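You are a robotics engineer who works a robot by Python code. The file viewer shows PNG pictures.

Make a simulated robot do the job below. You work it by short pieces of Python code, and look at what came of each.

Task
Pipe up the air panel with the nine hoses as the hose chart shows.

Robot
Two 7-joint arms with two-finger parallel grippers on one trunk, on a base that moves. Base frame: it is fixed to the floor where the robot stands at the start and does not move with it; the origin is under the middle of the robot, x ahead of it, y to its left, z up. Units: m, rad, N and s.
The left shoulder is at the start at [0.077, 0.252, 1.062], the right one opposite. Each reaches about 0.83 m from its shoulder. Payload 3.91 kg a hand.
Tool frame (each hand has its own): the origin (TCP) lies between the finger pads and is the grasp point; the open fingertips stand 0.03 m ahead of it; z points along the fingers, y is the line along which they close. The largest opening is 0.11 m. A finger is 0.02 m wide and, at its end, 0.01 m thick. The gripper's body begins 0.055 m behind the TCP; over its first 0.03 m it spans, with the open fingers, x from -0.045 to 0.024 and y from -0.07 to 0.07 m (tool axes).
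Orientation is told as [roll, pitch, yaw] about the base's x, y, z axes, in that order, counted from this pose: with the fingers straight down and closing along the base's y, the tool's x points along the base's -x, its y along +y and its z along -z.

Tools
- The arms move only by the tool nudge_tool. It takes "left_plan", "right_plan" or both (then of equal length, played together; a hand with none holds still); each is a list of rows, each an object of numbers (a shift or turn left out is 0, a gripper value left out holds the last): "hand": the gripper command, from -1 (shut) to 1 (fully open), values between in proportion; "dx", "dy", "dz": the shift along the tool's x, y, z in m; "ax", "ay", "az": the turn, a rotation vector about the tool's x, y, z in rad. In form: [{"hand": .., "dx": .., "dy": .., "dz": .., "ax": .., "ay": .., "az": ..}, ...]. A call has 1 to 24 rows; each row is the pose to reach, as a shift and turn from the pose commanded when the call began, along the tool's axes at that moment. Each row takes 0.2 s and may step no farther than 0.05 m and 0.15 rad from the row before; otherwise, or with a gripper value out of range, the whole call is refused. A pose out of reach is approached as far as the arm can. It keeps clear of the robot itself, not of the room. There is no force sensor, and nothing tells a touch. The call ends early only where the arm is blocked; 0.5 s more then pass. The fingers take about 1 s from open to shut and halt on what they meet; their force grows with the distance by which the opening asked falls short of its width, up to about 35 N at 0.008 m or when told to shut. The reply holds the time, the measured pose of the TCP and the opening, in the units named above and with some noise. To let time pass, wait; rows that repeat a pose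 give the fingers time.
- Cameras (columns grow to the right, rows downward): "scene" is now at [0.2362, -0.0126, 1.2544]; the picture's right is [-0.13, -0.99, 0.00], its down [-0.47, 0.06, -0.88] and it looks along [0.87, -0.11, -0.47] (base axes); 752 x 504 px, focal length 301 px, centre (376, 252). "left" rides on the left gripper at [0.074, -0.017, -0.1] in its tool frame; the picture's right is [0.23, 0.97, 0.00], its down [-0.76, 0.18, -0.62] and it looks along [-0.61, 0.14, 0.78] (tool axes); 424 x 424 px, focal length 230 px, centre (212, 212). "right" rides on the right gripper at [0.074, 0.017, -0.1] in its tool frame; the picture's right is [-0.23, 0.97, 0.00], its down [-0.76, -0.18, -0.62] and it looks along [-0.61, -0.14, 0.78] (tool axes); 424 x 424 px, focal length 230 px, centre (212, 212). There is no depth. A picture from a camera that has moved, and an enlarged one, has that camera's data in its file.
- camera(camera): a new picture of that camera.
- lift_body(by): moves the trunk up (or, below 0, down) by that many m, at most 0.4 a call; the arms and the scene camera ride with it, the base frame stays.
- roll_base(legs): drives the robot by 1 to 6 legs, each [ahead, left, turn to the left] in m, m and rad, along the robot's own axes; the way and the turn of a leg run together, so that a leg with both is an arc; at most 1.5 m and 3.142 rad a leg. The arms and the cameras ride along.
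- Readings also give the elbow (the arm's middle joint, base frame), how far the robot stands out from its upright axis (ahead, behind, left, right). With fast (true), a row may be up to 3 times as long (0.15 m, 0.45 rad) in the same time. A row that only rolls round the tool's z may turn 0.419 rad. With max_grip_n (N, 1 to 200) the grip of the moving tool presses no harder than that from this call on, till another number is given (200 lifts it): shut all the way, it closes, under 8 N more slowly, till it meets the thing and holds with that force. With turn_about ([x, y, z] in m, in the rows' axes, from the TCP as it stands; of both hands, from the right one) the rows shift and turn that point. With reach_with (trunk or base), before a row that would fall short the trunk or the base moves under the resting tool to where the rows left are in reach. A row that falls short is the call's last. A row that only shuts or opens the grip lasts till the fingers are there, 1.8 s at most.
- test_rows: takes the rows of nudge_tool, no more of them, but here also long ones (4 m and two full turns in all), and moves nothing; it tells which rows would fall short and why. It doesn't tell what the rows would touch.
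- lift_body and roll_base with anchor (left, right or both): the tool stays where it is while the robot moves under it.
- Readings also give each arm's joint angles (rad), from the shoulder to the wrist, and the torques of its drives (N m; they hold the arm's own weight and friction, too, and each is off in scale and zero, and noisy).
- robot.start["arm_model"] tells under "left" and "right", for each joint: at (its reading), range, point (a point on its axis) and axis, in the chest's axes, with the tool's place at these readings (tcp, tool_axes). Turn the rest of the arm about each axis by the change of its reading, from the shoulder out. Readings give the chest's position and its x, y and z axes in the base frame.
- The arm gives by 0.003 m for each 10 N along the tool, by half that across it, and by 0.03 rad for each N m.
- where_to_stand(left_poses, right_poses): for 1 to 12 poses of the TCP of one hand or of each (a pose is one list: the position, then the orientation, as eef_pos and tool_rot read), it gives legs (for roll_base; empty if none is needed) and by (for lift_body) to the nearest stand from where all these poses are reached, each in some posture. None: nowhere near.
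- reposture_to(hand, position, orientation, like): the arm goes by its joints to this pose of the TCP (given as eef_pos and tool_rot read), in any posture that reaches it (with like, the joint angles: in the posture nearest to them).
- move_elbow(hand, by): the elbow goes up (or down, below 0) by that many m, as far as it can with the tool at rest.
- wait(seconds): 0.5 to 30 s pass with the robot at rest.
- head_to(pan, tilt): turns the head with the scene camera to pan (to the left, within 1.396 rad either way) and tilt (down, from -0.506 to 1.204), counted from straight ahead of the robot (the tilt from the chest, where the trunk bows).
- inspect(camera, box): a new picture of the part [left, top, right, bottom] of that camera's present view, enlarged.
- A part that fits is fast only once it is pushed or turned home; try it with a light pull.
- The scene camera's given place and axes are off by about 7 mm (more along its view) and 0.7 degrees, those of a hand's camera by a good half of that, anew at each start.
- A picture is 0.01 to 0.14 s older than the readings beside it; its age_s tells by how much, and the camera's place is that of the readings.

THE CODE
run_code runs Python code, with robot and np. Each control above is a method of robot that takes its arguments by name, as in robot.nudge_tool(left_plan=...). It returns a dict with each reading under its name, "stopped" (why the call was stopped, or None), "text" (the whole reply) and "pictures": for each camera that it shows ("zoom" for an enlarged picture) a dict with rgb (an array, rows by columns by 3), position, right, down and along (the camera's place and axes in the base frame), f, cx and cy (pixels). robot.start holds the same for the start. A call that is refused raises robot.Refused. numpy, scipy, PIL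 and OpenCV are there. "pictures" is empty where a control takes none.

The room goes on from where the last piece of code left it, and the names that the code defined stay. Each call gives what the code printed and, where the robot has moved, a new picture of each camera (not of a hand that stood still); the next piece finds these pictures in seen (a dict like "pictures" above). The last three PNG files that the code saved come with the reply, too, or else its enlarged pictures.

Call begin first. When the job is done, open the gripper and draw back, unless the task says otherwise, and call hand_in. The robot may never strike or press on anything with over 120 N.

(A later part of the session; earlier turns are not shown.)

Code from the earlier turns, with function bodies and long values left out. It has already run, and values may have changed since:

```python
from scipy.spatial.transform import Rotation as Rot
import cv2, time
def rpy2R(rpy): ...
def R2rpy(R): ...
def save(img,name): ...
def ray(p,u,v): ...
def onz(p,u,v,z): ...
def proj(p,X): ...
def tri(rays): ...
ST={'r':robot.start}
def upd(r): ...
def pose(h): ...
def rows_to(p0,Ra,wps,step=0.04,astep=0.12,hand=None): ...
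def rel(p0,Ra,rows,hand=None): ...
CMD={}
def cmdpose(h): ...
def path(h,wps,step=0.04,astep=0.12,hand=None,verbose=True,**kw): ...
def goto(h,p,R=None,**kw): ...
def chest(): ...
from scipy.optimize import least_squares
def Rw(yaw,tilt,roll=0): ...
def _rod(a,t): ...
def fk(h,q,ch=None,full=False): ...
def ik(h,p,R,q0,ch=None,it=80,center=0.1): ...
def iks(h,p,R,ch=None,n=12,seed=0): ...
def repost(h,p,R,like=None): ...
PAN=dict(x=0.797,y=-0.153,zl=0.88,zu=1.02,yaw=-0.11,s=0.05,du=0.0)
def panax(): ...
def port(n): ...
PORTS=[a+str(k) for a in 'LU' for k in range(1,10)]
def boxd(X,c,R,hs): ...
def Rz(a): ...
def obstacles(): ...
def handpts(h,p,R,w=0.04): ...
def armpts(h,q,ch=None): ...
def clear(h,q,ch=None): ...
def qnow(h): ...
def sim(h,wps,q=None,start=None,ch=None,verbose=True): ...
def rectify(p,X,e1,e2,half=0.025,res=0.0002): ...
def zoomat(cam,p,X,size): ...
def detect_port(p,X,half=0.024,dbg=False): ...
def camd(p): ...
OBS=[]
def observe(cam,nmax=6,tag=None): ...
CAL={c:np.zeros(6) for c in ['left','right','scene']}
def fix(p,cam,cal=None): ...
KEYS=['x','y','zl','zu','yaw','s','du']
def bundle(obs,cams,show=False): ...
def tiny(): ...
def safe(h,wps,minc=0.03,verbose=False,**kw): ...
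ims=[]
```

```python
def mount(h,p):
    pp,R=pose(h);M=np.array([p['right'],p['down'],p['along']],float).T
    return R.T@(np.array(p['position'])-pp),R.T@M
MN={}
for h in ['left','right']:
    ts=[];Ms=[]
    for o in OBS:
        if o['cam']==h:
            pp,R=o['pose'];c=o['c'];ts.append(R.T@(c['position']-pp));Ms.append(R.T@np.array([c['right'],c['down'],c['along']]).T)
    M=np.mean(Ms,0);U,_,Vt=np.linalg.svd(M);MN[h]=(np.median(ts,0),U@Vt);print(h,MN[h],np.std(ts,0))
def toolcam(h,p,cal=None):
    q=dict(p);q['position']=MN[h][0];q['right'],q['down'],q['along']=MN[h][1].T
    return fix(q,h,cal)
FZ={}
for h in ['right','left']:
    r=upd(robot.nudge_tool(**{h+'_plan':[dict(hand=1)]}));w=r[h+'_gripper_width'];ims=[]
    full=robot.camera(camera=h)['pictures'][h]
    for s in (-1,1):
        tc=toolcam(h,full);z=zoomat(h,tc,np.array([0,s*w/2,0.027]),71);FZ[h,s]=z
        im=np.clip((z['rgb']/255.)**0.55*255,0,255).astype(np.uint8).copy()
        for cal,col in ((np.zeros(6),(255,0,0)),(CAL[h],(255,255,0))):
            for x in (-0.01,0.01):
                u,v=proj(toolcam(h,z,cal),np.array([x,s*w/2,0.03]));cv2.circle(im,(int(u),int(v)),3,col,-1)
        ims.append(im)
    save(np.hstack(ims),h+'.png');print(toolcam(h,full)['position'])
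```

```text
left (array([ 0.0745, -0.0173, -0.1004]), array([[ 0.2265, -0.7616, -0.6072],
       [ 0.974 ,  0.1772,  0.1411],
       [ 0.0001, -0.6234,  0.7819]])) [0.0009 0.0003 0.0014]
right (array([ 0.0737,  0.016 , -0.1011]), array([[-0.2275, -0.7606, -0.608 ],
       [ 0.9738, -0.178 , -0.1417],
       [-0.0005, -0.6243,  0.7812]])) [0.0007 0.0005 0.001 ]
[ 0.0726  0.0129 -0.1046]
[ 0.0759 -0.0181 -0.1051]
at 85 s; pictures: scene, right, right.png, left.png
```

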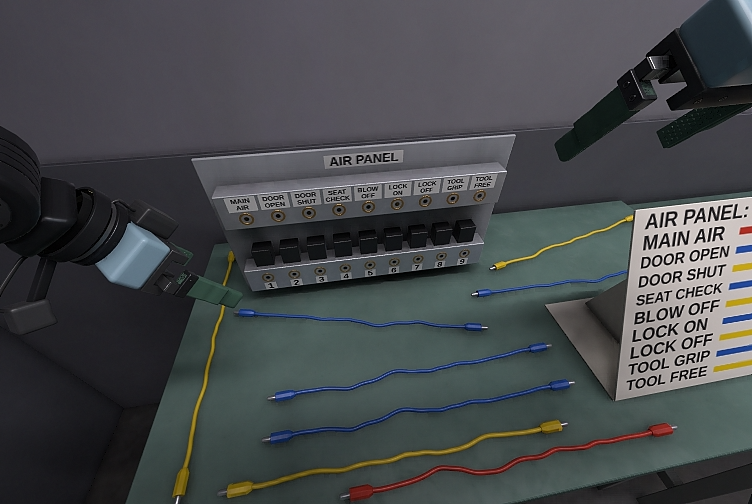

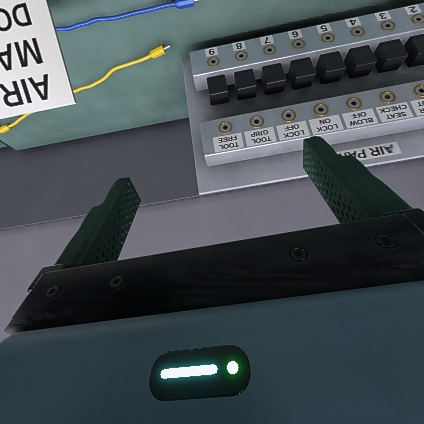

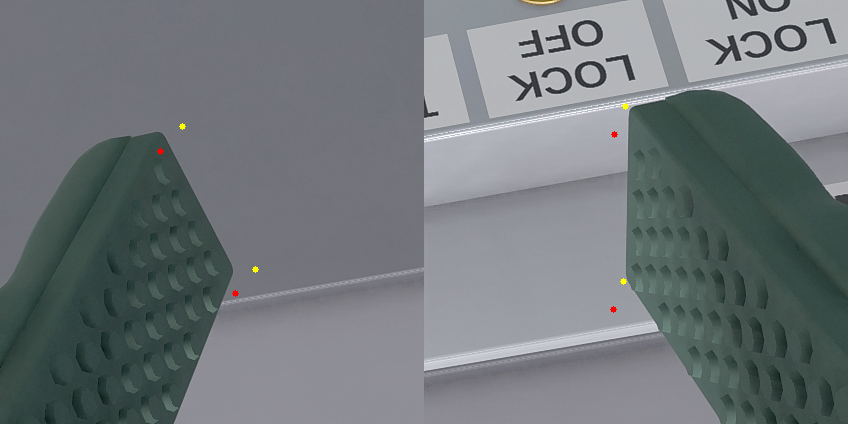

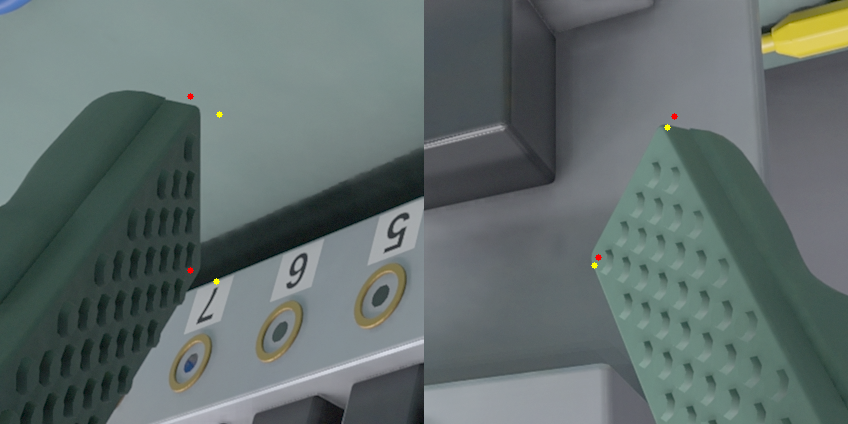

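```python
def show(h,n):
    p=robot.camera(camera=h);pc=p['pictures'][h]
    z=zoomat(h,fix(pc,h),port(n),71);d=detect_port(fix(z,h),port(n))
    print(ST['r']['clock'],pose(h)[0],'mount',mount(h,pc)[0],mount(h,z)[0],'port',None if d is None else (d[1]-port(n))*1e3,ST['r']['chest position'],qnow(h)[:3])
safe('left',[((0.6,0.2,1.15),Rw(-0.5,0.6))])
for tgt in [((0.66,-0.2,1.0),Rw(-0.07,0.5)),((0.68,-0.2,0.92),Rw(-0.07,0.5))]:
    safe('right',[tgt]);show('right','L6')
    for i in range(5):
        upd(robot.wait(seconds=0.5));show('right','L6')
tiny()
```

```text
left at [0.6007 0.2016 1.149 ] [-0.004 -0.604 -0.499] err mm [ 0.7  1.6 -1. ] ang 0.0053 w 0.1102
   clr [(0.274, 'hand-upper'), (0.276, 'hand-plate')] q [ 2.25  1.29 -1.13  2.37  1.69 -1.52  0.74]
right at [ 0.6607 -0.2016  0.999 ] [-0.002 -0.503 -0.071] err mm [ 0.7 -1.6 -1. ] ang 0.004 w 0.1099
   clr [(0.074, 'arm-chart'), (0.108, 'hand-upper')] q [ 1.95  0.63 -1.39  2.11  1.08 -1.64  1.39]
88.8 [ 0.6607 -0.2016  0.999 ] mount [ 0.0739  0.0162 -0.1007] [ 0.0739  0.0162 -0.1007] port [-0.0374 -0.5042 -2.0027] [0.2211, -0.0328, 1.1498] [ 1.946  0.634 -1.391]
89.3 [ 0.6603 -0.2017  0.9992] mount [ 0.073   0.0151 -0.1001] [ 0.073   0.0151 -0.1001] port [-0.1395 -1.8793  0.0421] [0.2211, -0.0328, 1.1498] [ 1.946  0.635 -1.389]
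89.8 [ 0.6603 -0.2017  0.9993] mount [ 0.073   0.015  -0.1001] [ 0.073   0.015  -0.1001] port [-0.139  -1.8722  0.0305] [0.2211, -0.0328, 1.1498] [ 1.946  0.635 -1.389]
90.3 [ 0.6603 -0.2018  0.9993] mount [ 0.073   0.0151 -0.1001] [ 0.073   0.0151 -0.1001] port [-0.1372 -1.8475 -0.0577] [0.2211, -0.0328, 1.1498] [ 1.946  0.635 -1.389]
90.8 [ 0.6603 -0.2018  0.9993] mount [ 0.073   0.0151 -0.1001] [ 0.073   0.0151 -0.1001] port [-0.1374 -1.8507 -0.0396] [0.2211, -0.0328, 1.1498] [ 1.946  0.635 -1.389]
91.3 [ 0.6603 -0.2018  0.9993] mount [ 0.073   0.0151 -0.1001] [ 0.073   0.0151 -0.1001] port [-0.1389 -1.8704  0.0038] [0.2211, -0.0328, 1.1498] [ 1.946  0.635 -1.389]
right at [ 0.6791 -0.2015  0.9211] [-0.002 -0.502 -0.068] err mm [-0.9 -1.5  1.1] ang 0.0029 w 0.1099
   clr [(0.057, 'arm-chart'), (0.09, 'hand-upper')] q [ 1.83  0.62 -1.49  2.04  0.91 -1.51  1.38]
92.5 [ 0.6791 -0.2015  0.9211] mount [ 0.0748  0.0174 -0.1003] [ 0.0748  0.0174 -0.1003] port [ 0.106   1.427  -0.4782] [0.2218, -0.0335, 1.1468] [ 1.834  0.625 -1.494]
93.0 [ 0.6792 -0.2015  0.921 ] mount [ 0.0746  0.0174 -0.1003] [ 0.0746  0.0174 -0.1003] port [ 0.092   1.2396 -0.3903] [0.2219, -0.0335, 1.1468] [ 1.834  0.625 -1.494]
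93.5 [ 0.6792 -0.2016  0.921 ] mount [ 0.0746  0.0174 -0.1003] [ 0.0746  0.0174 -0.1003] port [ 0.0886  1.1933 -0.4808] [0.2219, -0.0336, 1.1468] [ 1.834  0.625 -1.494]
94.0 [ 0.6792 -0.2016  0.921 ] mount [ 0.0746  0.0174 -0.1003] [ 0.0746  0.0174 -0.1003] port [ 0.0902  1.2149 -0.4947] [0.2219, -0.0336, 1.1468] [ 1.834  0.625 -1.494]
94.5 [ 0.6792 -0.2016  0.921 ] mount [ 0.0746  0.0174 -0.1003] [ 0.0746  0.0174 -0.1003] port [ 0.0887  1.194  -0.4869] [0.222, -0.0336, 1.1468] [ 1.834  0.625 -1.494]
95.0 [ 0.6792 -0.2016  0.921 ] mount [ 0.0746  0.0174 -0.1003] [ 0.0746  0.0174 -0.1003] port [ 0.0875  1.1781 -0.4804] [0.222, -0.0336, 1.1468] [ 1.834  0.625 -1.494]
at 95 s; pictures: scene, right, left, z.png
```

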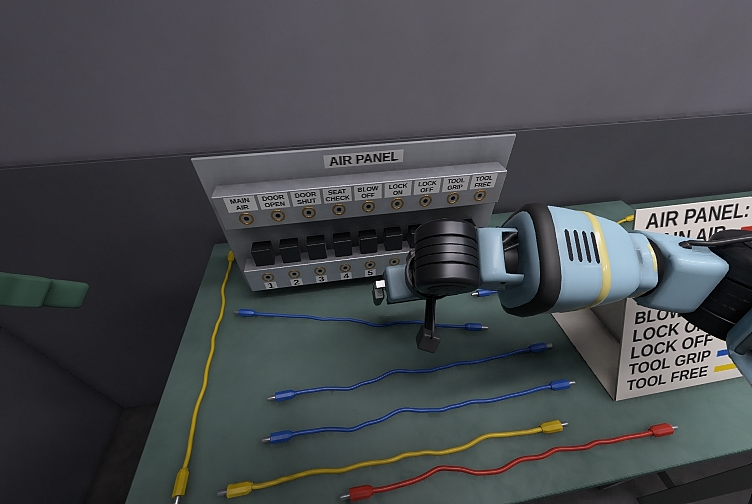

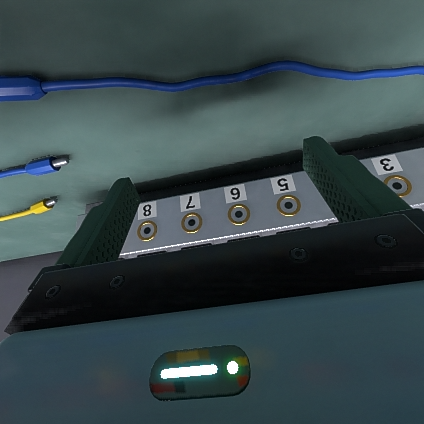

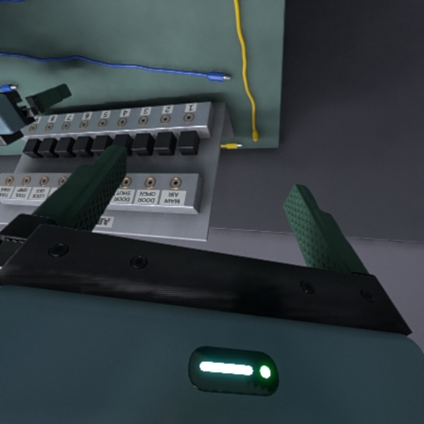

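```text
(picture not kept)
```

```python
MN['right']=(np.array([0.074,0.017,-0.1]),MN['right'][1]);MN['left']=(np.array([0.074,-0.017,-0.1]),MN['left'][1])
def avgpose(a,b,t=0.5):
    return a[0]*(1-t)+b[0]*t, a[1]@Rot.from_rotvec(t*Rot.from_matrix(a[1].T@b[1]).as_rotvec()).as_matrix()
def toolfrompic(h,c):
    M=np.array([c['right'],c['down'],c['along']],float).T;U,_,Vt=np.linalg.svd(M);M=U@Vt
    R=M@MN[h][1].T;return np.array(c['position'])-R@MN[h][0],R
def worldcam(h,p,T,cal=None):
    q=toolcam(h,p,cal);pp,R=T;q['position']=pp+R@q['position']
    for k in('right','down','along'):q[k]=R@q[k]
    return q
FING=[('right',-1,0.01,(160,130)),('right',-1,-0.01,(234,271)),('right',1,0.01,(629-424,106)),('right',1,-0.01,(625-424,283)),
      ('left',-1,0.01,(201,105)),('left',-1,-0.01,(200,272)),('left',1,0.01,(663-424,125)),('left',1,-0.01,(592-424,262))]
def bundle2():
    obs=[o for o in OBS if o['cam']!='scene'];vids=sorted({o['vid'] for o in obs})
    for o in obs:
        if 'T' not in o:o['T']=avgpose(o['pose'],toolfrompic(o['cam'],o['c']))
    x0=np.r_[PAN['x'],PAN['y'],PAN['zl'],PAN['yaw'],0.0015,0.0,CAL['right'],CAL['left'],np.zeros(6*len(vids))]
    def res(x,ret=False):
        PAN.update(x=x[0],y=x[1],zl=x[2],zu=x[2]+0.14,yaw=x[3],s=0.05,du=0.);CAL['right']=x[6:12].copy();CAL['left']=x[12:18].copy()
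        V=x[18:].reshape(-1,6);out=[]
        for o in obs:
            v=V[vids.index(o['vid'])];T=(o['T'][0]+v[:3],o['T'][1]@Rot.from_rotvec(v[3:]).as_matrix())
            c=worldcam(o['cam'],o['c'],T);out+=list((proj(c,port(o['n']))-o['uv'])/c['f']/0.0007)
        n=len(out)
        for h,s,xx,uv in FING:
            c=toolcam(h,FZ[h,s]);out+=list((proj(c,np.array([xx,s*(0.055+x[4]),0.03+x[5]]))-uv)/4)
        if ret:return np.array(out[:n]).reshape(-1,2),np.array(out[n:]),V
        out+=list((V/np.array([7e-4]*3+[0.002]*3)).ravel())+[x[5]/0.0007,(x[4]-0.001)/0.001]
        for c in('left','right'): out+=list(CAL[c][:3]/0.004)+list(CAL[c][3:]/0.008)
        return np.array(out)
    s=least_squares(res,x0,x_scale=0.01,loss='soft_l1',max_nfev=25);a,b,V=res(s.x,True)
    print(PAN,s.x[4:6],CAL);print('sd',np.sqrt(np.diag(np.linalg.inv(s.jac.T@s.jac)))[:18]);print('rms',np.median(np.abs(a)),np.abs(a).max(),b.round(1),V.std(0))
bundle2()
NF={'left':1,'right':1}
def path(h,wps,step=0.04,astep=0.12,hand=None,verbose=True,filt=True,tol=0.01,**kw):
    if h not in CMD: NF[h]=1
    p0,Ra=cmdpose(h)
    rows=rows_to(p0,Ra,wps,step,astep);r=None
    while rows:
        ch,rows=rows[:22],rows[22:]
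        r=upd(robot.nudge_tool(**{h+'_plan':rel(p0,Ra,ch,hand)},**kw))
        p0,Ra=ch[-1];CMD[h]=(p0,Ra);pm,Rm=pose(h)
        e=np.linalg.norm(pm-p0);ea=np.linalg.norm(Rot.from_matrix(Rm.T@Ra).as_rotvec())
        odd=[l for l in r['text'].split('\n') if any(k in l for k in('reach','block','back','short','touch','cut'))]
        if r['stopped'] or odd or e>tol or ea>0.06:
            print('!!',h,'stopped',r['stopped'],'err',pm-p0,ea,odd); CMD.pop(h,None); r['bad']=True; return r
    if filt and e<0.005 and ea<0.015:
        NF[h]+=1;CMD[h]=avgpose(CMD[h],(pm,Rm),max(0.15,1/NF[h]))
    if verbose: print(h,'at',pm,R2rpy(Rm),'err',((pm-p0)*1e3).round(1),round(ea,3),'w',r[h+'_gripper_width'])
    return r
```

```text
{'x': np.float64(0.7900813677737427), 'y': np.float64(-0.15079491059350122), 'zl': np.float64(0.8900952694309207), 'zu': np.float64(1.0300952694309207), 'yaw': np.float64(-0.07168397779037276), 's': 0.05, 'du': 0.0} [0.0012 0.0002] {'left': array([ 0.0005,  0.0013, -0.0061,  0.0088, -0.0031, -0.0022]), 'right': array([-0.003 ,  0.0036, -0.0017, -0.0023,  0.0085,  0.0027]), 'scene': array([ 0.001 , -0.0061, -0.0081, -0.0014, -0.0067, -0.0016])}
sd [0.0007 0.0003 0.0006 0.0019 0.0004 0.0007 0.0004 0.0005 0.0008 0.0013
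 0.002  0.001  0.0005 0.0007 0.0009 0.0031 0.0025 0.0012]
rms 0.10167997790855746 6.470851108338874 [-0.1 -0.1  0.   0.3 -0.2  0.2 -0.  -0.3 -0.1  0.4  0.   0.4  0.3 -0.2
 -0.  -0.3] [0.0005 0.0006 0.0004 0.0006 0.0004 0.0008]
at 95 s; pictures: none, as the robot has not moved
```

```python
CORN=np.array([0.01,0,0.03])
def tcp_for(C,R): return np.array(C,float)-R@CORN
def grip(h,w=None,g=None,**kw):
    g=(w/0.055-1) if g is None else g
    return upd(robot.nudge_tool(**{h+'_plan':[dict(hand=float(np.clip(g,-1,1)))]},**kw))
def snap(h,X=None,size=None,T=None):
    T=cmdpose(h) if T is None else T
    p=robot.camera(camera=h)['pictures'][h];c=worldcam(h,p,T)
    if X is None:return c
    return worldcam(h,zoomat(h,c,X,size),T)
def dirv(a): return np.array([np.cos(a),np.sin(a),0])
def ortho(c,X,yaw,half=0.04,res=0.0002,grid=True):
    f=dirv(yaw);l=dirv(yaw+np.pi/2)
    im,g=rectify(c,np.array(X,float),-l,-f,half,res);im=im.copy()
    if grid:
        n=len(g)
        for k in np.arange(-half,half+1e-6,0.01):
            i=int(round((k+half)/res));L=12 if abs(k)>1e-6 else 30
            for a,b in (((i,0),(i,L)),((i,n-1),(i,n-1-L)),((0,i),(L,i)),((n-1,i),(n-1-L,i))):cv2.line(im,a,b,(255,255,255),1)
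        cv2.drawMarker(im,(n//2,n//2),(255,255,255),cv2.MARKER_CROSS,10,1)
    return im
ZT=0.80
X=np.array([0.609,0.04,0.808]);yaw=1.45
V=[]
safe('left',[((0.55,0.36,1.15),Rw(-0.3,0.6))])
safe('right',[((0.64,-0.1,1.0),Rw(0.7,0.55))]);grip('right',0.05)
for d,th,yy in [((0,0,0.1),0.3,yaw),((0,-0.0,0.1),0.15,yaw-1.0),((0,0,0.035),0.55,yaw)]:
    R=Rw(yy,th);safe('right',[(tcp_for(X+d-dirv(yy)*0.03,R),R)]);upd(robot.wait(seconds=0.5));V.append(snap('right',X,90))
save(np.hstack([v['rgb'] for v in V]),'a.png')
save(np.hstack([ortho(v,X,yaw) for v in V]),'b.png')
```

```text
left at [0.5485 0.3583 1.1503] [-0.002 -0.603 -0.303] err [-1.5 -1.7  0.3] 0.005 w 0.1102
   clr [(0.262, 'arm-table2'), (0.321, 'arm-table')] q [ 2.31  1.8  -1.09  2.34  1.83 -1.57  0.39]
right at [ 0.6401 -0.1013  1.0009] [ 0.001 -0.547  0.7  ] err [ 0.1 -1.3  0.9] 0.003 w 0.1099
   clr [(0.063, 'arm-chart'), (0.097, 'hand-upper')] q [ 1.97  0.55 -1.4   2.1   1.21 -1.31  0.77]
right at [0.6066 0.0123 0.9393] [-0.001 -0.299  1.455] err [ 1.1  1.4 -0.3] 0.005 w 0.0499
   clr [(0.099, 'arm-chart'), (0.122, 'hand-upper')] q [ 1.94  0.18 -1.51  1.76  1.47 -1.33  0.03]
right at [0.5863 0.0298 0.9399] [-0.    -0.154  0.443] err [-0.6  0.5  0.7] 0.008 w 0.0499
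   clr [(0.149, 'hand-upper'), (0.151, 'arm-chart')] q [ 1.99  0.01 -1.55  1.74  1.38 -1.54  1.19]
right at [0.6047 0.0042 0.8736] [-0.002 -0.553  1.454] err [ 0.2  1.1 -0.2] 0.005 w 0.0499
   clr [(0.055, 'arm-chart'), (0.099, 'hand-table')] q [ 1.81  0.32 -1.62  1.84  1.35 -0.96 -0.03]
at 107 s; pictures: scene, right, left, a.png, b.png
```

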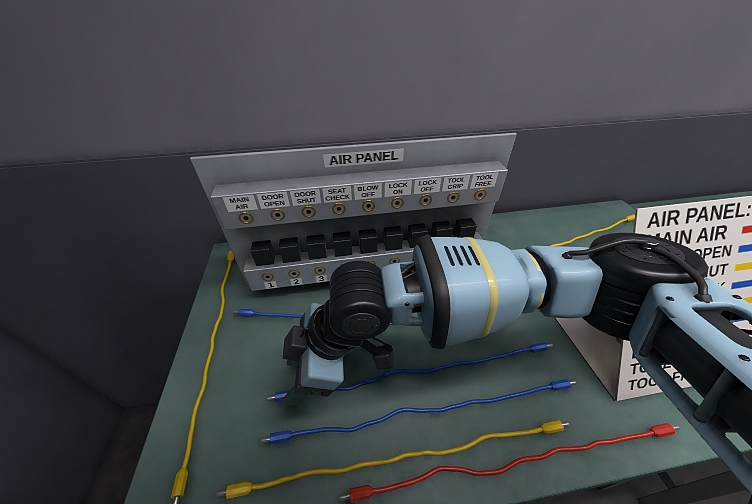

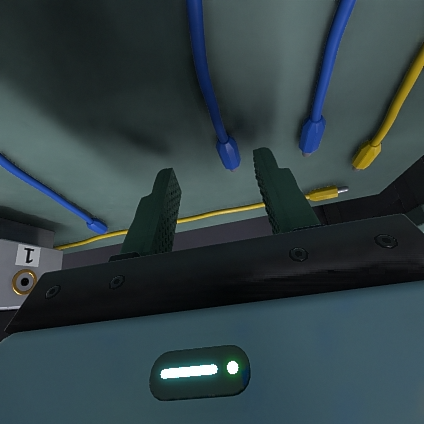

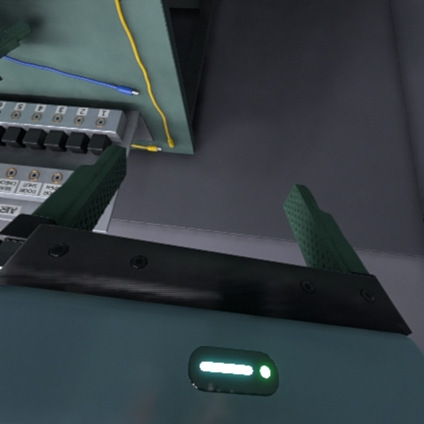

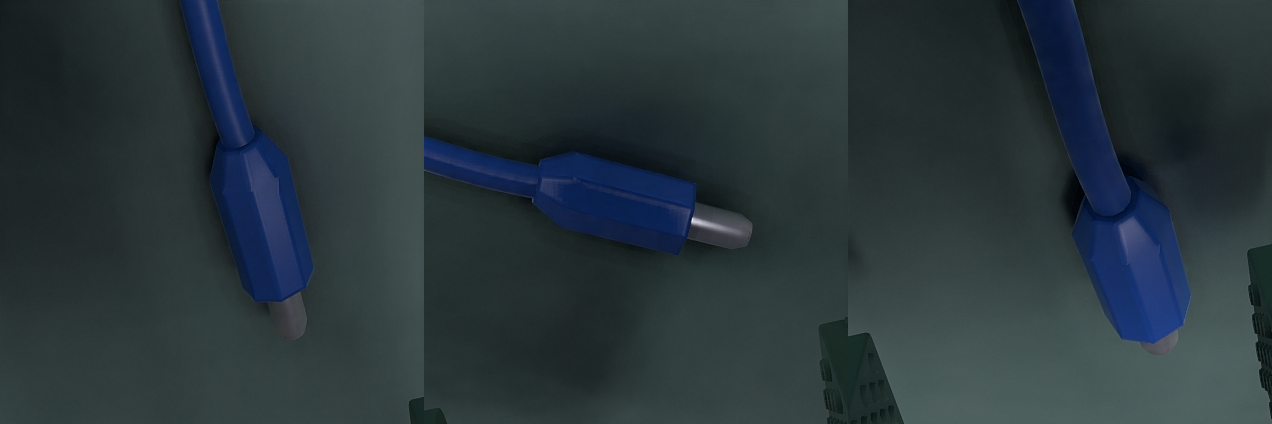

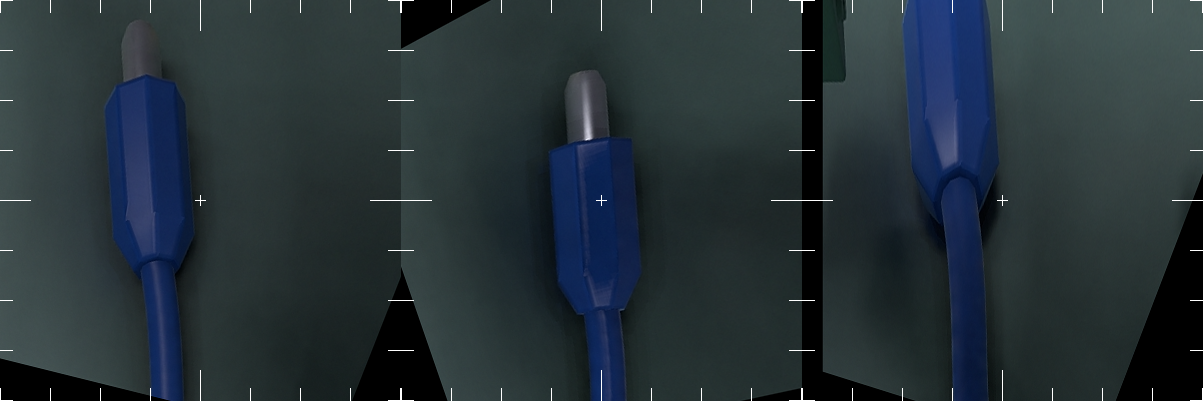

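```python
J,e=tri([ray(V[0],238,139),ray(V[1],114,181),ray(V[2],259,199)]);print(J,e)
Tp,e=tri([ray(V[0],293,329),ray(V[1],326,234)]);print(Tp,e,np.linalg.norm(Tp-J))
X=(J+Tp)/2
save(np.hstack([ortho(v,X,1.5,half=0.04) for v in V]),'b.png')
```

```text
[0.5972 0.0171 0.8264] [0.00020913284418546752, 0.00015404332217456323, 0.00019898869660079635]
[0.5993 0.0605 0.8263] [0.00030759183381165613, 0.00030759183381175664] 0.04344396665943716
at 107 s; pictures: b.png
```

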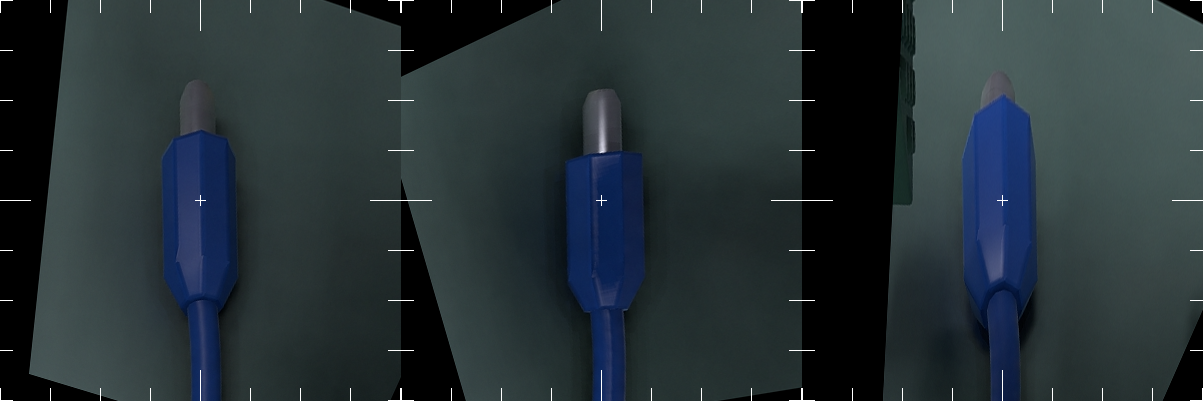

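```python
ZT=0.8195;ZP=0.8264
_ob=obstacles
def obstacles():
    ob=_ob()
    for k in('table','table2','foot','chartfoot','chartback'):
        c,R,hs=ob[k];ob[k]=(c+[0,0,0.02],R,hs)
    for k in('upper','lower','valves','plate'):
        c,R,hs=ob[k];ob[k]=(c+[0,0,0.008],R,hs)
    return ob
from scipy.ndimage import distance_transform_edt as edt, map_coordinates
def cmask(rgb,col):
    f=cv2.GaussianBlur(rgb.astype(np.float32),(0,0),0.8);R,G,B=f[...,0],f[...,1],f[...,2];s=f.sum(2)+20
    if col=='b': return (B-np.maximum(R,G))/s>0.085
    if col=='r': return (R-np.maximum(B,G))/s>0.11
    return ((np.minimum(R,G)-B)/s>0.12)&(R>0.85*G)
def plugpts(F,a,prof,n=24):
    a=a/np.linalg.norm(a);u=np.cross(a,[0.1,0.97,0.2] if abs(a[1])<0.7 else [0.1,0.2,0.97]);u/=np.linalg.norm(u);v=np.cross(a,u)
    t=np.arange(n)*2*np.pi/n;c=np.outer(np.cos(t),u)+np.outer(np.sin(t),v)
    return np.vstack([F+a*s+r*c for s,r in prof])
BODY=[(0,0.0072),(-0.025,0.0072),(-0.031,0.0044)];STEM=[(0,0.0037),(0.010,0.0037),(0.013,0.0024)]
def hull(c,F,a,prof):
    uv=proj(c,plugpts(F,a,prof));return uv[cv2.convexHull(uv.astype(np.float32),returnPoints=False)[:,0]]
def outline(c,F,a,prof=BODY,n=72):
    uv=proj(c,plugpts(F,a,prof));ctr=uv.mean(0);H=uv[cv2.convexHull(uv.astype(np.float32),returnPoints=False)[:,0]]
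    ax=proj(c,F)-proj(c,F-a*0.03);t=np.arctan2(ax[1],ax[0])+np.arange(n)*2*np.pi/n;D=np.c_[np.cos(t),np.sin(t)]
    E=np.roll(H,-1,0)-H;N=np.c_[E[:,1],-E[:,0]];off=((H-ctr)*N).sum(1);N=N*np.sign(off)[:,None];off=np.abs(off)
    den=D@N.T;tt=np.where(den>1e-9,off/np.maximum(den,1e-9),1e9).min(1)
    return ctr+D*tt[:,None],np.abs(np.arange(n)*360/n-180)>28
def sdf(m): return edt(~m)-edt(m)-0.5*np.where(m,-1,1)
def samp(S,uv): return map_coordinates(S,[uv[:,1]-0.5,uv[:,0]-0.5],order=1,mode='nearest')
def fit_table(c,col,F0,yaw0,search=0.015,z=None,dy=(-0.3,0,0.3)):
    z=ZP if z is None else z
    m=cmask(c['rgb'],col);S=sdf(m);sc=np.linalg.norm(F0-c['position'])/c['f']*1e3
    def res(x):
        o,k=outline(c,np.array([x[0],x[1],z]),dirv(x[2]));return samp(S,o[k])*sc
    best=None
    for s in (-search,0,search):
      for l in ((-search,0,search) if search>0.012 else (0,)):
        for d in dy:
            F=F0+dirv(yaw0)*s+dirv(yaw0+np.pi/2)*l
            o=least_squares(res,[F[0],F[1],yaw0+d],x_scale=[.002,.002,.1],diff_step=None,loss='soft_l1',f_scale=0.5,max_nfev=25)
            if best is None or o.cost<best.cost:best=o
    return np.array([best.x[0],best.x[1],z]),float(best.x[2]),float(np.sqrt(np.mean(best.fun**2)))
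def draw(c,F,a,gamma=0.7,im=None,col=(255,255,255)):
    im=np.clip((c['rgb']/255.)**gamma*255,0,255).astype(np.uint8).copy() if im is None else im
    for prof in (BODY,STEM): cv2.polylines(im,[((hull(c,F,a,prof)-0.5)*16).astype(np.int32)],True,col,1,cv2.LINE_AA,4)
    return im
t0=time.time();ims=[];Fs=[]
for v in V:
    F,yw,e=fit_table(v,'b',X+dirv(1.5)*0.009,1.5);print(F,yw,e);ims.append(draw(v,F,dirv(yw)));Fs.append(np.r_[F,yw])
print(time.time()-t0);save(np.hstack(ims),'a.png')
F=np.mean(Fs[:2],0);yw=F[3];F=F[:3]
TH=0.55;R=Rw(yw,TH);C=F-dirv(yw)*0.020;C[2]=ZT+0.002
grip('right',0.036)
safe('right',[(tcp_for(C+[0,0,0.02],R),R)])
safe('right',[(tcp_for(C,R),R)],step=0.01)
upd(robot.wait(seconds=0.5));v=snap('right',F-dirv(yw)*0.012,90)
print(fit_table(v,'b',F,yw,0.004),F,yw)
save(draw(v,F,dirv(yw))[::-1,::-1],'b.png')
```

```text
[0.5982 0.0478 0.8264] 1.5331353444975375 0.3161496475767087
[0.5992 0.0471 0.8264] 1.5077317638292866 0.19199601586574694
[0.5979 0.0467 0.8264] 1.5155597180707863 0.3319661047969828
6.642264366149902
right at [0.5982 0.0209 0.8734] [ 0.    -0.552  1.518] err [0.9 0.6 1.1] 0.003 w 0.0358
   clr [(0.064, 'arm-chart'), (0.077, 'hand-table')] q [ 1.81  0.28 -1.62  1.81  1.37 -0.97 -0.09]
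right at [0.5968 0.0211 0.8532] [ 0.    -0.552  1.518] err [-0.5  0.8  0.9] 0.003 w 0.0358
   clr [(0.058, 'hand-table'), (0.064, 'arm-chart')] q [ 1.77  0.28 -1.64  1.79  1.34 -0.95 -0.1 ]
(array([0.5987, 0.0474, 0.8264]), 1.5169635870225824, 0.495119369885932) [0.5987 0.0474 0.8264] 1.5204335541634122
at 110 s; pictures: scene, right, a.png, b.png
```

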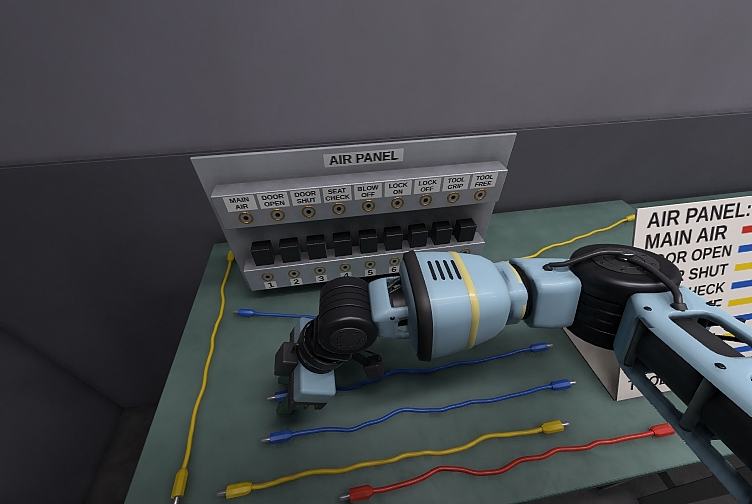

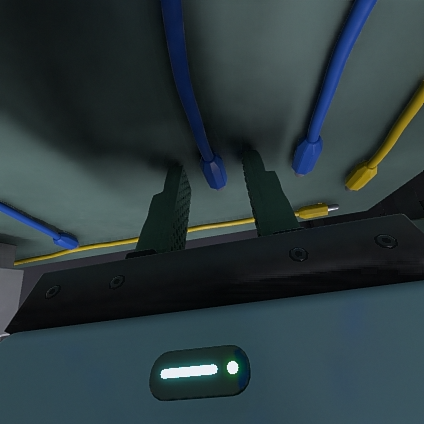

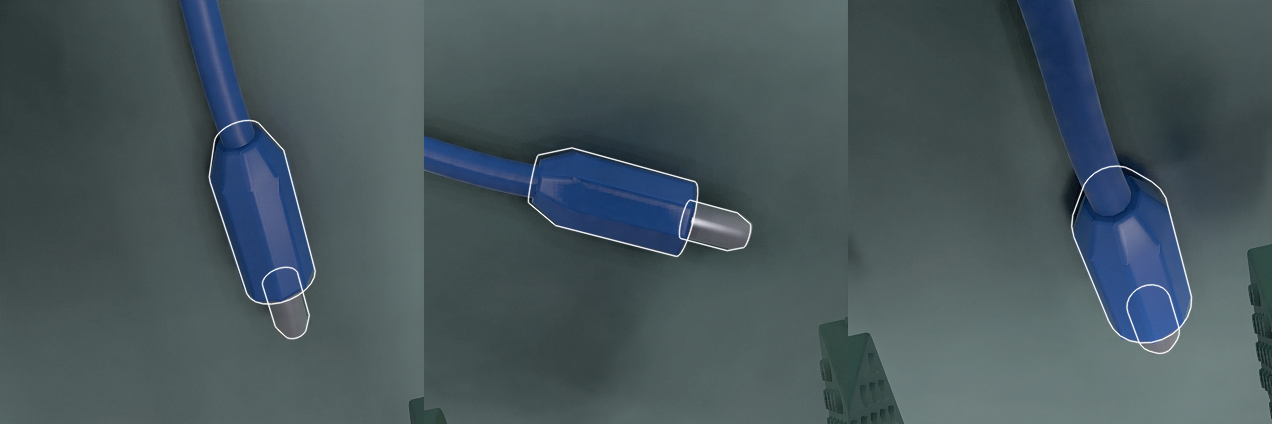

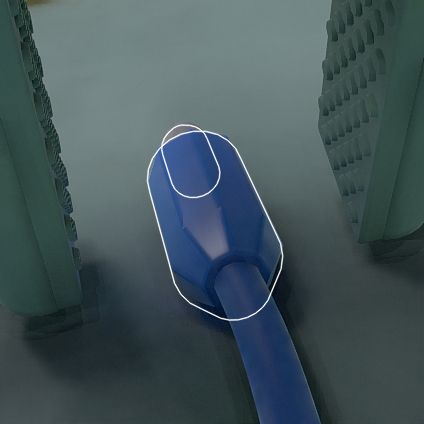

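```python
p,R=cmdpose('right');HOLD=dict(F=R.T@(F-p),a=R.T@dirv(yw),col='b')
r=grip('right',g=-1);print(r['right_gripper_width'],HOLD)
def tsnap(h,Xt,size=80):
    p=robot.camera(camera=h)['pictures'][h];c=toolcam(h,p);return toolcam(h,zoomat(h,c,Xt,size))
v0=tsnap('right',HOLD['F']-0.008*HOLD['a'])
safe('right',[(p+[0,0,0.05],R)])
nn,t=panax()
def pose_for(Fw,H=None,yaw=None,pitch=0.0):
    H=HOLD if H is None else H
    a=H['a'];th=np.arctan2(a[2],-a[0])
    R=Rw(PAN['yaw'] if yaw is None else yaw,th+pitch);return np.array(Fw)-R@H['F'],R
print(np.arctan2(HOLD['a'][2],-HOLD['a'][0]))
safe('right',[((0.64,-0.04,0.92),Rw(0.7,TH)),pose_for(port('L4')-nn*0.04)])
upd(robot.wait(seconds=0.5))
v1=tsnap('right',HOLD['F']-0.008*HOLD['a'])
save(np.hstack([draw(v,HOLD['F'],HOLD['a'])[::-1,::-1] for v in (v0,v1)]),'a.png')
safe('left',[((0.66,0.25,1.05),Rw(-1.0,0.6)),((0.74,0.17,0.95),Rw(-1.64,0.95))])
upd(robot.wait(seconds=0.5))
p,R=cmdpose('right');Fw=p+R@HOLD['F']
vl=snap('left',Fw,80);save(draw(vl,Fw,R@HOLD['a'])[::-1,::-1],'b.png')
```

```text
0.0132 {'F': array([-0.0094, -0.0001,  0.0363]), 'a': array([-0.8524,  0.0004,  0.5229]), 'col': 'b'}
right at [0.5968 0.0187 0.9036] [ 0.    -0.552  1.518] err [-0.4 -1.7  1.2] 0.003 w 0.0132
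   clr [(0.066, 'arm-chart'), (0.108, 'hand-table')] q [ 1.85  0.29 -1.58  1.84  1.42 -1.01 -0.07]
0.5502999997986456
right at [ 0.7278 -0.0967  0.9161] [-0.004 -0.552 -0.072] err [ 1.  -0.7 -0. ] 0.005 w 0.0132
   clr [(0.058, 'hand-upper'), (0.066, 'hand-valves')] q [ 1.86  0.28 -1.54  1.73  0.85 -1.5   1.43]
left at [0.739  0.1699 0.9516] [ 0.002 -0.947 -1.64 ] err [-1.  -0.1  1.6] 0.004 w 0.1102
   clr [(0.081, 'hand-plate'), (0.091, 'hand-upper')] q [ 1.78  1.04 -1.43  1.52  2.36 -1.11 -1.32]
at 119 s; pictures: scene, right, left, a.png, b.png
```

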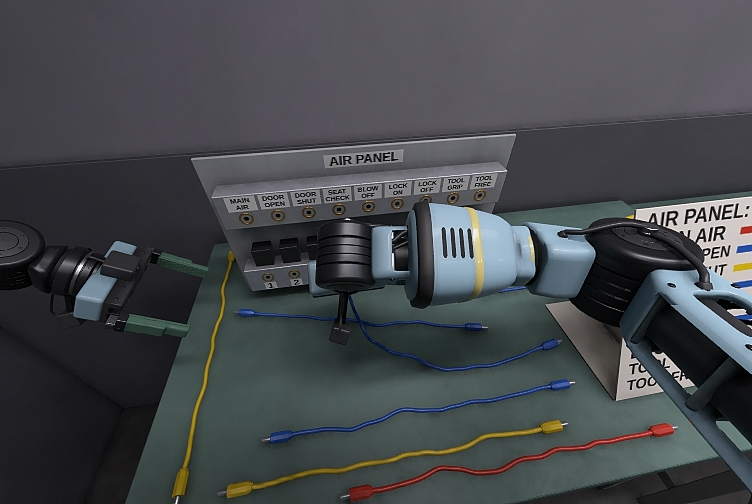

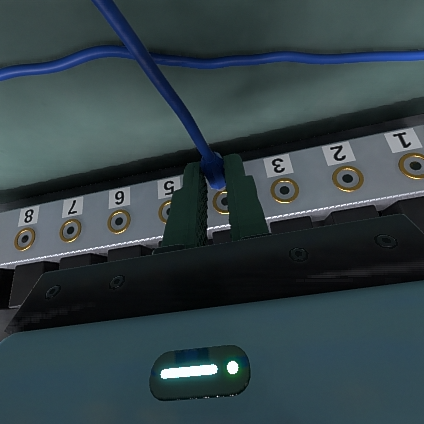

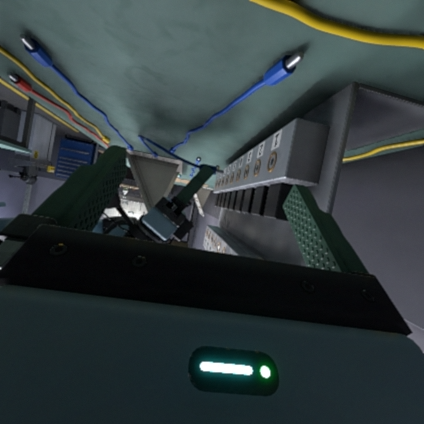

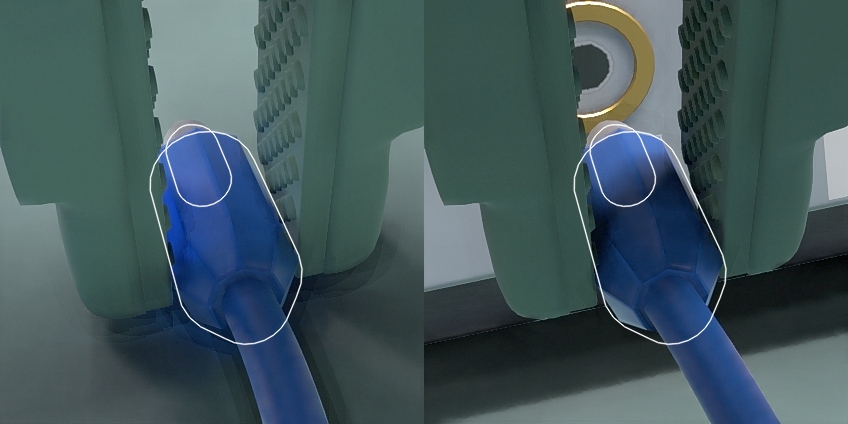

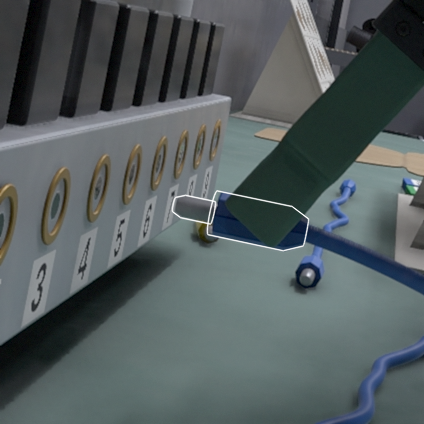

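```python
def locate(h,near,nmax=5,verbose=True,rad=0.16):
    T=cmdpose(h);c=snap(h);c0=[]
    cand=sorted(PORTS,key=lambda n:np.linalg.norm(port(n)-port(near)))
    for n in cand:
        if n in USED or np.linalg.norm(port(n)-port(near))>rad+0.05:continue
        u,v=proj(c,port(n))
        if not(12<u<412 and 12<v<260):continue
        if detect_port(c,port(n),0.014) is None: continue
        dist=np.linalg.norm(port(n)-c['position']);zr=zoomat(h,c,port(n),int(max(71,0.05*230/dist)))
        d=detect_port(worldcam(h,zr,T),port(n),0.014)
        if d is not None and 0.0076<d[3]<0.0087:c0.append((n,camd(zr),d[0]))
        if len(c0)>=nmax:break
    if not c0: print('no ports seen');return T,0
    def TT(x):return T[0]+x[:3],T[1]@Rot.from_rotvec(x[3:]).as_matrix()
    def res(x):
        out=[]
        for n,z,uv in c0:
            cc=worldcam(h,z,TT(x));out+=list((proj(cc,port(n))-uv)/cc['f']/0.0008)
        return np.r_[out,x[:3]/0.0012,x[3:]/0.0025]
    s=least_squares(res,np.zeros(6),x_scale=0.001,loss='soft_l1')
    if verbose:print('locate',[n for n,_,_ in c0],'d',(s.x[:3]*1e3).round(2),s.x[3:].round(4),'res',np.abs(s.fun[:-6]).max().round(1))
    return TT(s.x),len(c0)
USED=set()
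def fingmask(rgb):
    f=cv2.GaussianBlur(rgb.astype(np.float32),(0,0),1.2);R,G,B=f[...,0],f[...,1],f[...,2]
    return ((G-R)/(G+5)>0.22)&(G>B)
def fit_hand(h,H,v=None):
    v=tsnap(h,H['F']-0.008*H['a']) if v is None else v
    m=cmask(v['rgb'],H['col']);S=sdf(m);sc=np.linalg.norm(H['F']-v['position'])/v['f']*1e3
    fm=cv2.dilate(cv2.morphologyEx(fingmask(v['rgb']).astype(np.uint8),cv2.MORPH_OPEN,np.ones((5,5))),np.ones((11,11)))
    def get(x):
        return H['F']+x[:3],Rot.from_rotvec([0,x[3],0]).apply(Rot.from_rotvec(np.cross(H['a'],[0,1,0])*x[4]).apply(H['a']))
    x=np.zeros(5)
    for it in range(2):
        o,k=outline(v,*get(x));k=k&(samp(fm.astype(float),o)<0.5)
        def res(x):
            o,_=outline(v,*get(x));return np.r_[samp(S,o[k])*sc/0.4,x/np.array([.0012,.0005,.0012,0.04,0.02])]
        s=least_squares(res,x,x_scale=[.001,.001,.001,.03,.03],loss='cauchy');x=s.x
    F,a=get(x);im=draw(v,F,a)
    for q in outline(v,F,a)[0][k]:cv2.circle(im,(int(q[0]),int(q[1])),2,(255,0,255),-1)
    im[cv2.Canny(m.astype(np.uint8)*255,50,100)>0]=(0,255,255)
    print('inhand d',(x[:3]*1e3).round(2),x[3:].round(3),'n',k.sum(),'med',np.median(np.abs(s.fun[:-5])*0.4).round(2))
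    return dict(F=F,a=a,col=H['col']),im[::-1,::-1]
H2,im=fit_hand('right',HOLD)
T,n=locate('right','L4')
CMD['right']=T
def pose_ins(H,name,gap):
    nn,t=panax();p,R=pose_for(port(name),H)
    tip=H['F']+0.011*H['a'];return port(name)-nn*(gap+0.002)-R@tip,R
r=path('right',[pose_ins(H2,'L4',0.004)],step=0.01,filt=False);upd(robot.wait(seconds=0.5))
T,n=locate('right','L4')
v=tsnap('right',HOLD['F'],71);p,R=T
def drawport(im,c,X,nvec,r=0.004,col=(0,255,0)):
    cv2.polylines(im,[((proj(c,plugpts(X,nvec,[(0,r)]))-0.5)*16).astype(np.int32)],True,col,1,cv2.LINE_AA,4);return im
im2=drawport(draw(v,H2['F'],H2['a']),v,R.T@(port('L4')-p),R.T@nn)
vl=snap('left',p+R@H2['F'],71)
save(np.hstack([im,im2[::-1,::-1],drawport(draw(vl,p+R@H2['F'],R@H2['a']),vl,port('L4'),nn)[::-1,::-1]]),'a.png')
```

```text
inhand d [-1.36  0.49  1.63] [0.038 0.014] n 35 med 0.13
locate ['L3', 'L2', 'L6', 'L7', 'L8'] d [-0.6  -0.18 -0.6 ] [ 0.0007  0.0002 -0.0019] res 0.3
right at [ 0.7459 -0.0984  0.9157] [ 0.007 -0.59  -0.072] err [-0.8 -0.3  0. ] 0.007 w 0.0132
locate ['L3', 'L5', 'L2', 'L6', 'L7'] d [-0.5  -0.28  0.74] [-0.0059 -0.0001  0.0021] res 0.4
at 120 s; pictures: scene, right, a.png
```

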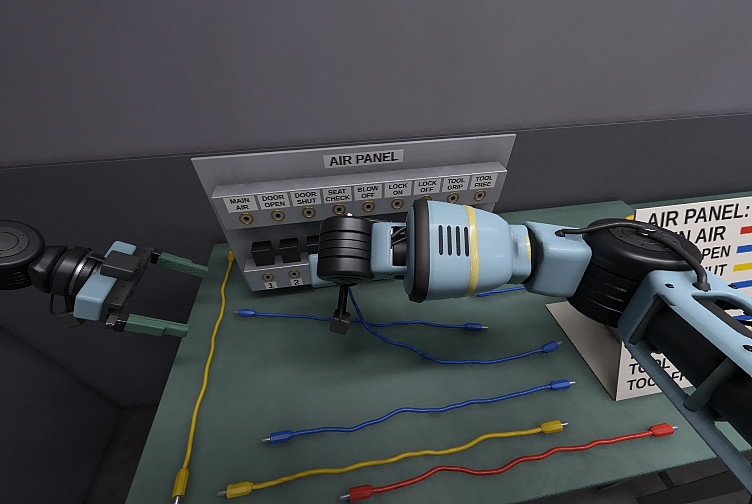

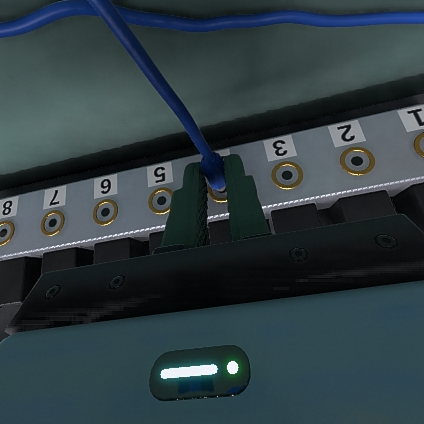

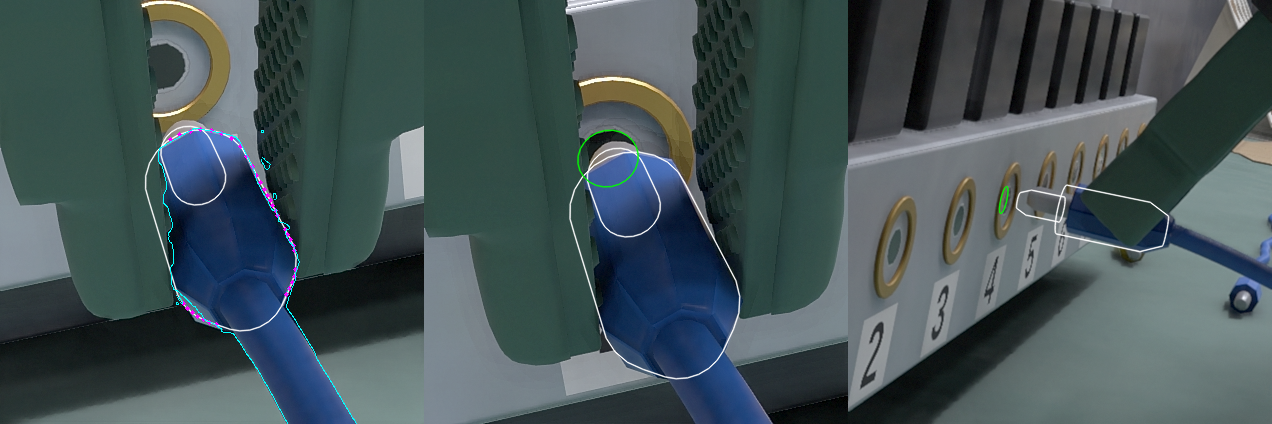

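```python
def side(h2,name,back=0.02,half=0.03,res=0.0001):
    T2,n=locate(h2,name,nmax=3,rad=0.2);X=port(name)-nn*back
    z=snap(h2,X,71,T=T2);im,g=rectify(z,X,-nn,np.array([0,0,-1.]),half,res)
    im=np.clip((im/255.)**0.7*255,0,255).astype(np.uint8).copy();n=len(g)
    cv2.line(im,(0,n//2),(n,n//2),(255,255,0),1)
    for k in range(0,50,5):
        i=int(round((half-back+k*1e-3)/res));cv2.line(im,(i,n//2-120),(i,n//2-(90 if k%10 else 70)),(255,255,0),1)
    return im[n//2-150:n//2+150],z
im,z=side('left','L4');save(im,'a.png')
p,R=T
for H in (HOLD,H2):
    d=p+R@H['F']-port('L4');print('F: back,left,up',-d@nn*1e3,d@t*1e3,d[2]*1e3,'axis',R@H['a'])
print(z['position'])
```

```text
no ports seen
F: back,left,up 19.51555598909544 -0.7717400106319324 1.342121906206084 axis [ 0.9968 -0.07    0.0384]
F: back,left,up 17.4786537113158 -0.2739999225864745 0.7492242710538388 axis [ 0.9984 -0.056   0.0002]
[0.7315 0.3014 0.9496]
at 120 s; pictures: a.png
```

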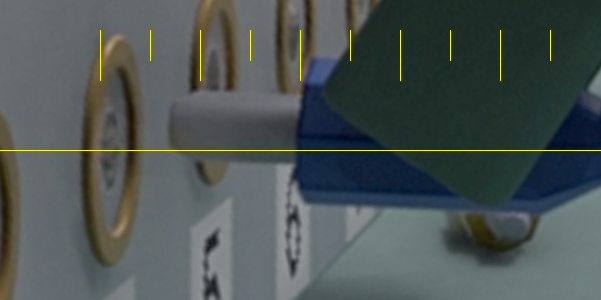

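```python
def octpts(F,a,prof):
    a=a/np.linalg.norm(a);u=np.array([0,1.,0])-a*a[1];u/=np.linalg.norm(u);v=np.cross(a,u)
    t=(np.arange(8)+0.5)*np.pi/4;c=np.outer(np.cos(t),u)+np.outer(np.sin(t),v)
    return np.vstack([F+a*s+r*c for s,r in prof])
OCT=[(0,0.0073),(-0.025,0.0073),(-0.031,0.0046)]
def outl(uv,ax,n=90):
    ctr=uv.mean(0);H=uv[cv2.convexHull(uv.astype(np.float32),returnPoints=False)[:,0]]
    t=np.arctan2(ax[1],ax[0])+np.arange(n)*2*np.pi/n;D=np.c_[np.cos(t),np.sin(t)]
    E=np.roll(H,-1,0)-H;N=np.c_[E[:,1],-E[:,0]];off=((H-ctr)*N).sum(1);N=N*np.sign(off)[:,None];off=np.abs(off)
    den=D@N.T;tt=np.where(den>1e-9,off/np.maximum(den,1e-9),1e9).min(1)
    return ctr+D*tt[:,None],np.abs(np.arange(n)*360/n-180)>25
def fit_hand(h,H,v=None,sp=0.02):
    v=tsnap(h,H['F']-0.008*H['a']) if v is None else v
    m=cmask(v['rgb'],H['col']);S=sdf(m);sc=np.linalg.norm(H['F']-v['position'])/v['f']*1e3
    fm=cv2.dilate(cv2.morphologyEx(fingmask(v['rgb']).astype(np.uint8),cv2.MORPH_OPEN,np.ones((5,5))),np.ones((11,11)))
    Y=np.array([0,1.,0]);up=np.cross(H['a'],Y);up*=-np.sign(up[2])
    def get(x):
        a=H['a']+up*x[2]+Y*x[3];a/=np.linalg.norm(a)
        return H['F']-0.014*H['a']+Y*x[0]+up*x[1]+0.014*a,a
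    def O(x):
        F,a=get(x);return outl(proj(v,octpts(F,a,OCT)),proj(v,F)-proj(v,F-0.03*a))
    x=np.zeros(4)
    for it in range(2):
        o,k=O(x);k=k&(samp(fm.astype(float),o)<0.5)
        wt=np.where(np.abs(np.arange(90)*4-180)>120,1,0.5)[k]
        res=lambda x:np.r_[samp(S,O(x)[0][k])*sc/0.4*wt,x/np.array([.0005,.0008,sp,0.01])]
        s=least_squares(res,x,x_scale=[.001,.001,.03,.03],loss='cauchy');x=s.x
    F,a=get(x);im=np.clip((v['rgb']/255.)**0.7*255,0,255).astype(np.uint8).copy()
    cv2.polylines(im,[((hull(v,F,a,STEM)-0.5)*16).astype(np.int32)],True,(255,255,255),1,cv2.LINE_AA,4)
    for q,kk in zip(O(x)[0],k):cv2.circle(im,(int(q[0]),int(q[1])),2 if kk else 1,(255,0,255) if kk else (255,255,255),-1)
    print('inhand left,up mm',(x[:2]*1e3).round(2),'pitch,yaw',x[2:].round(3),'n',k.sum(),'med',np.median(np.abs(s.fun[:-4])*0.4).round(2))
    return dict(F=F,a=a,col=H['col']),im[::-1,::-1]
H2,im=fit_hand('right',HOLD)
d=T[0]+T[1]@H2['F']-port('L4');print('F: back,left,up',-d@nn*1e3,d@t*1e3,d[2]*1e3,'axis',T[1]@H2['a'])
CMD['right']=T
def wrench(h,tau0):
    p,R,J,ax=fk(h,qnow(h),None,True);Jv=np.cross(ax,p-J).T
    dt=np.array(ST['r'][h+'_joint torques'])-tau0
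    return np.linalg.lstsq(Jv.T,dt,rcond=None)[0]
def where(h,H,name,loc=True):
    T,n=locate(h,name,verbose=False) if loc else (pose(h),0)
    d=T[0]+T[1]@H['F']-port(name);return np.array([-d@nn,d@t,d[2]])*1e3
r=path('right',[pose_ins(H2,'L4',0.002)],step=0.01,filt=False);upd(robot.wait(seconds=0.5))
print(where('right',H2,'L4'));ims=[side('left','L4')[0]]
tau0=np.array(ST['r']['right_joint torques'])
for g in (-0.004,-0.009):
    r=path('right',[pose_ins(H2,'L4',g)],step=0.003,filt=False);upd(robot.wait(seconds=0.5))
    print(g,where('right',H2,'L4'),'force',wrench('right',tau0));ims.append(side('left','L4')[0])
save(np.vstack(ims),'b.png');save(im,'a.png')
```

```text
inhand left,up mm [0.67 0.77] pitch,yaw [-0.01   0.004] n 49 med 0.18
F: back,left,up 19.54179508747276 -0.048448654277657155 1.9813610621443045 axis [ 0.9974 -0.066   0.0288]
right at [ 0.7523 -0.0991  0.914 ] [-0.009 -0.559 -0.064] err [ 0.9 -0.5 -1.2] 0.008 w 0.0132
[14.4504  0.0896 -0.2553]
no ports seen
right at [ 0.7559 -0.0982  0.9151] [-0.009 -0.559 -0.064] err [-1.5  0.8 -0.1] 0.008 w 0.0132
-0.004 [10.0245  0.1104 -0.2165] force [ 3.5234 -0.0537 -0.5124]
no ports seen
right at [ 0.7603 -0.0976  0.914 ] [-0.007 -0.556 -0.064] err [-2.1  1.8 -1.2] 0.008 w 0.0132
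-0.009 [ 6.0418  0.1254 -0.1571] force [ 5.8634  0.6279 -0.1651]
no ports seen
at 124 s; pictures: scene, right, b.png, a.png
```

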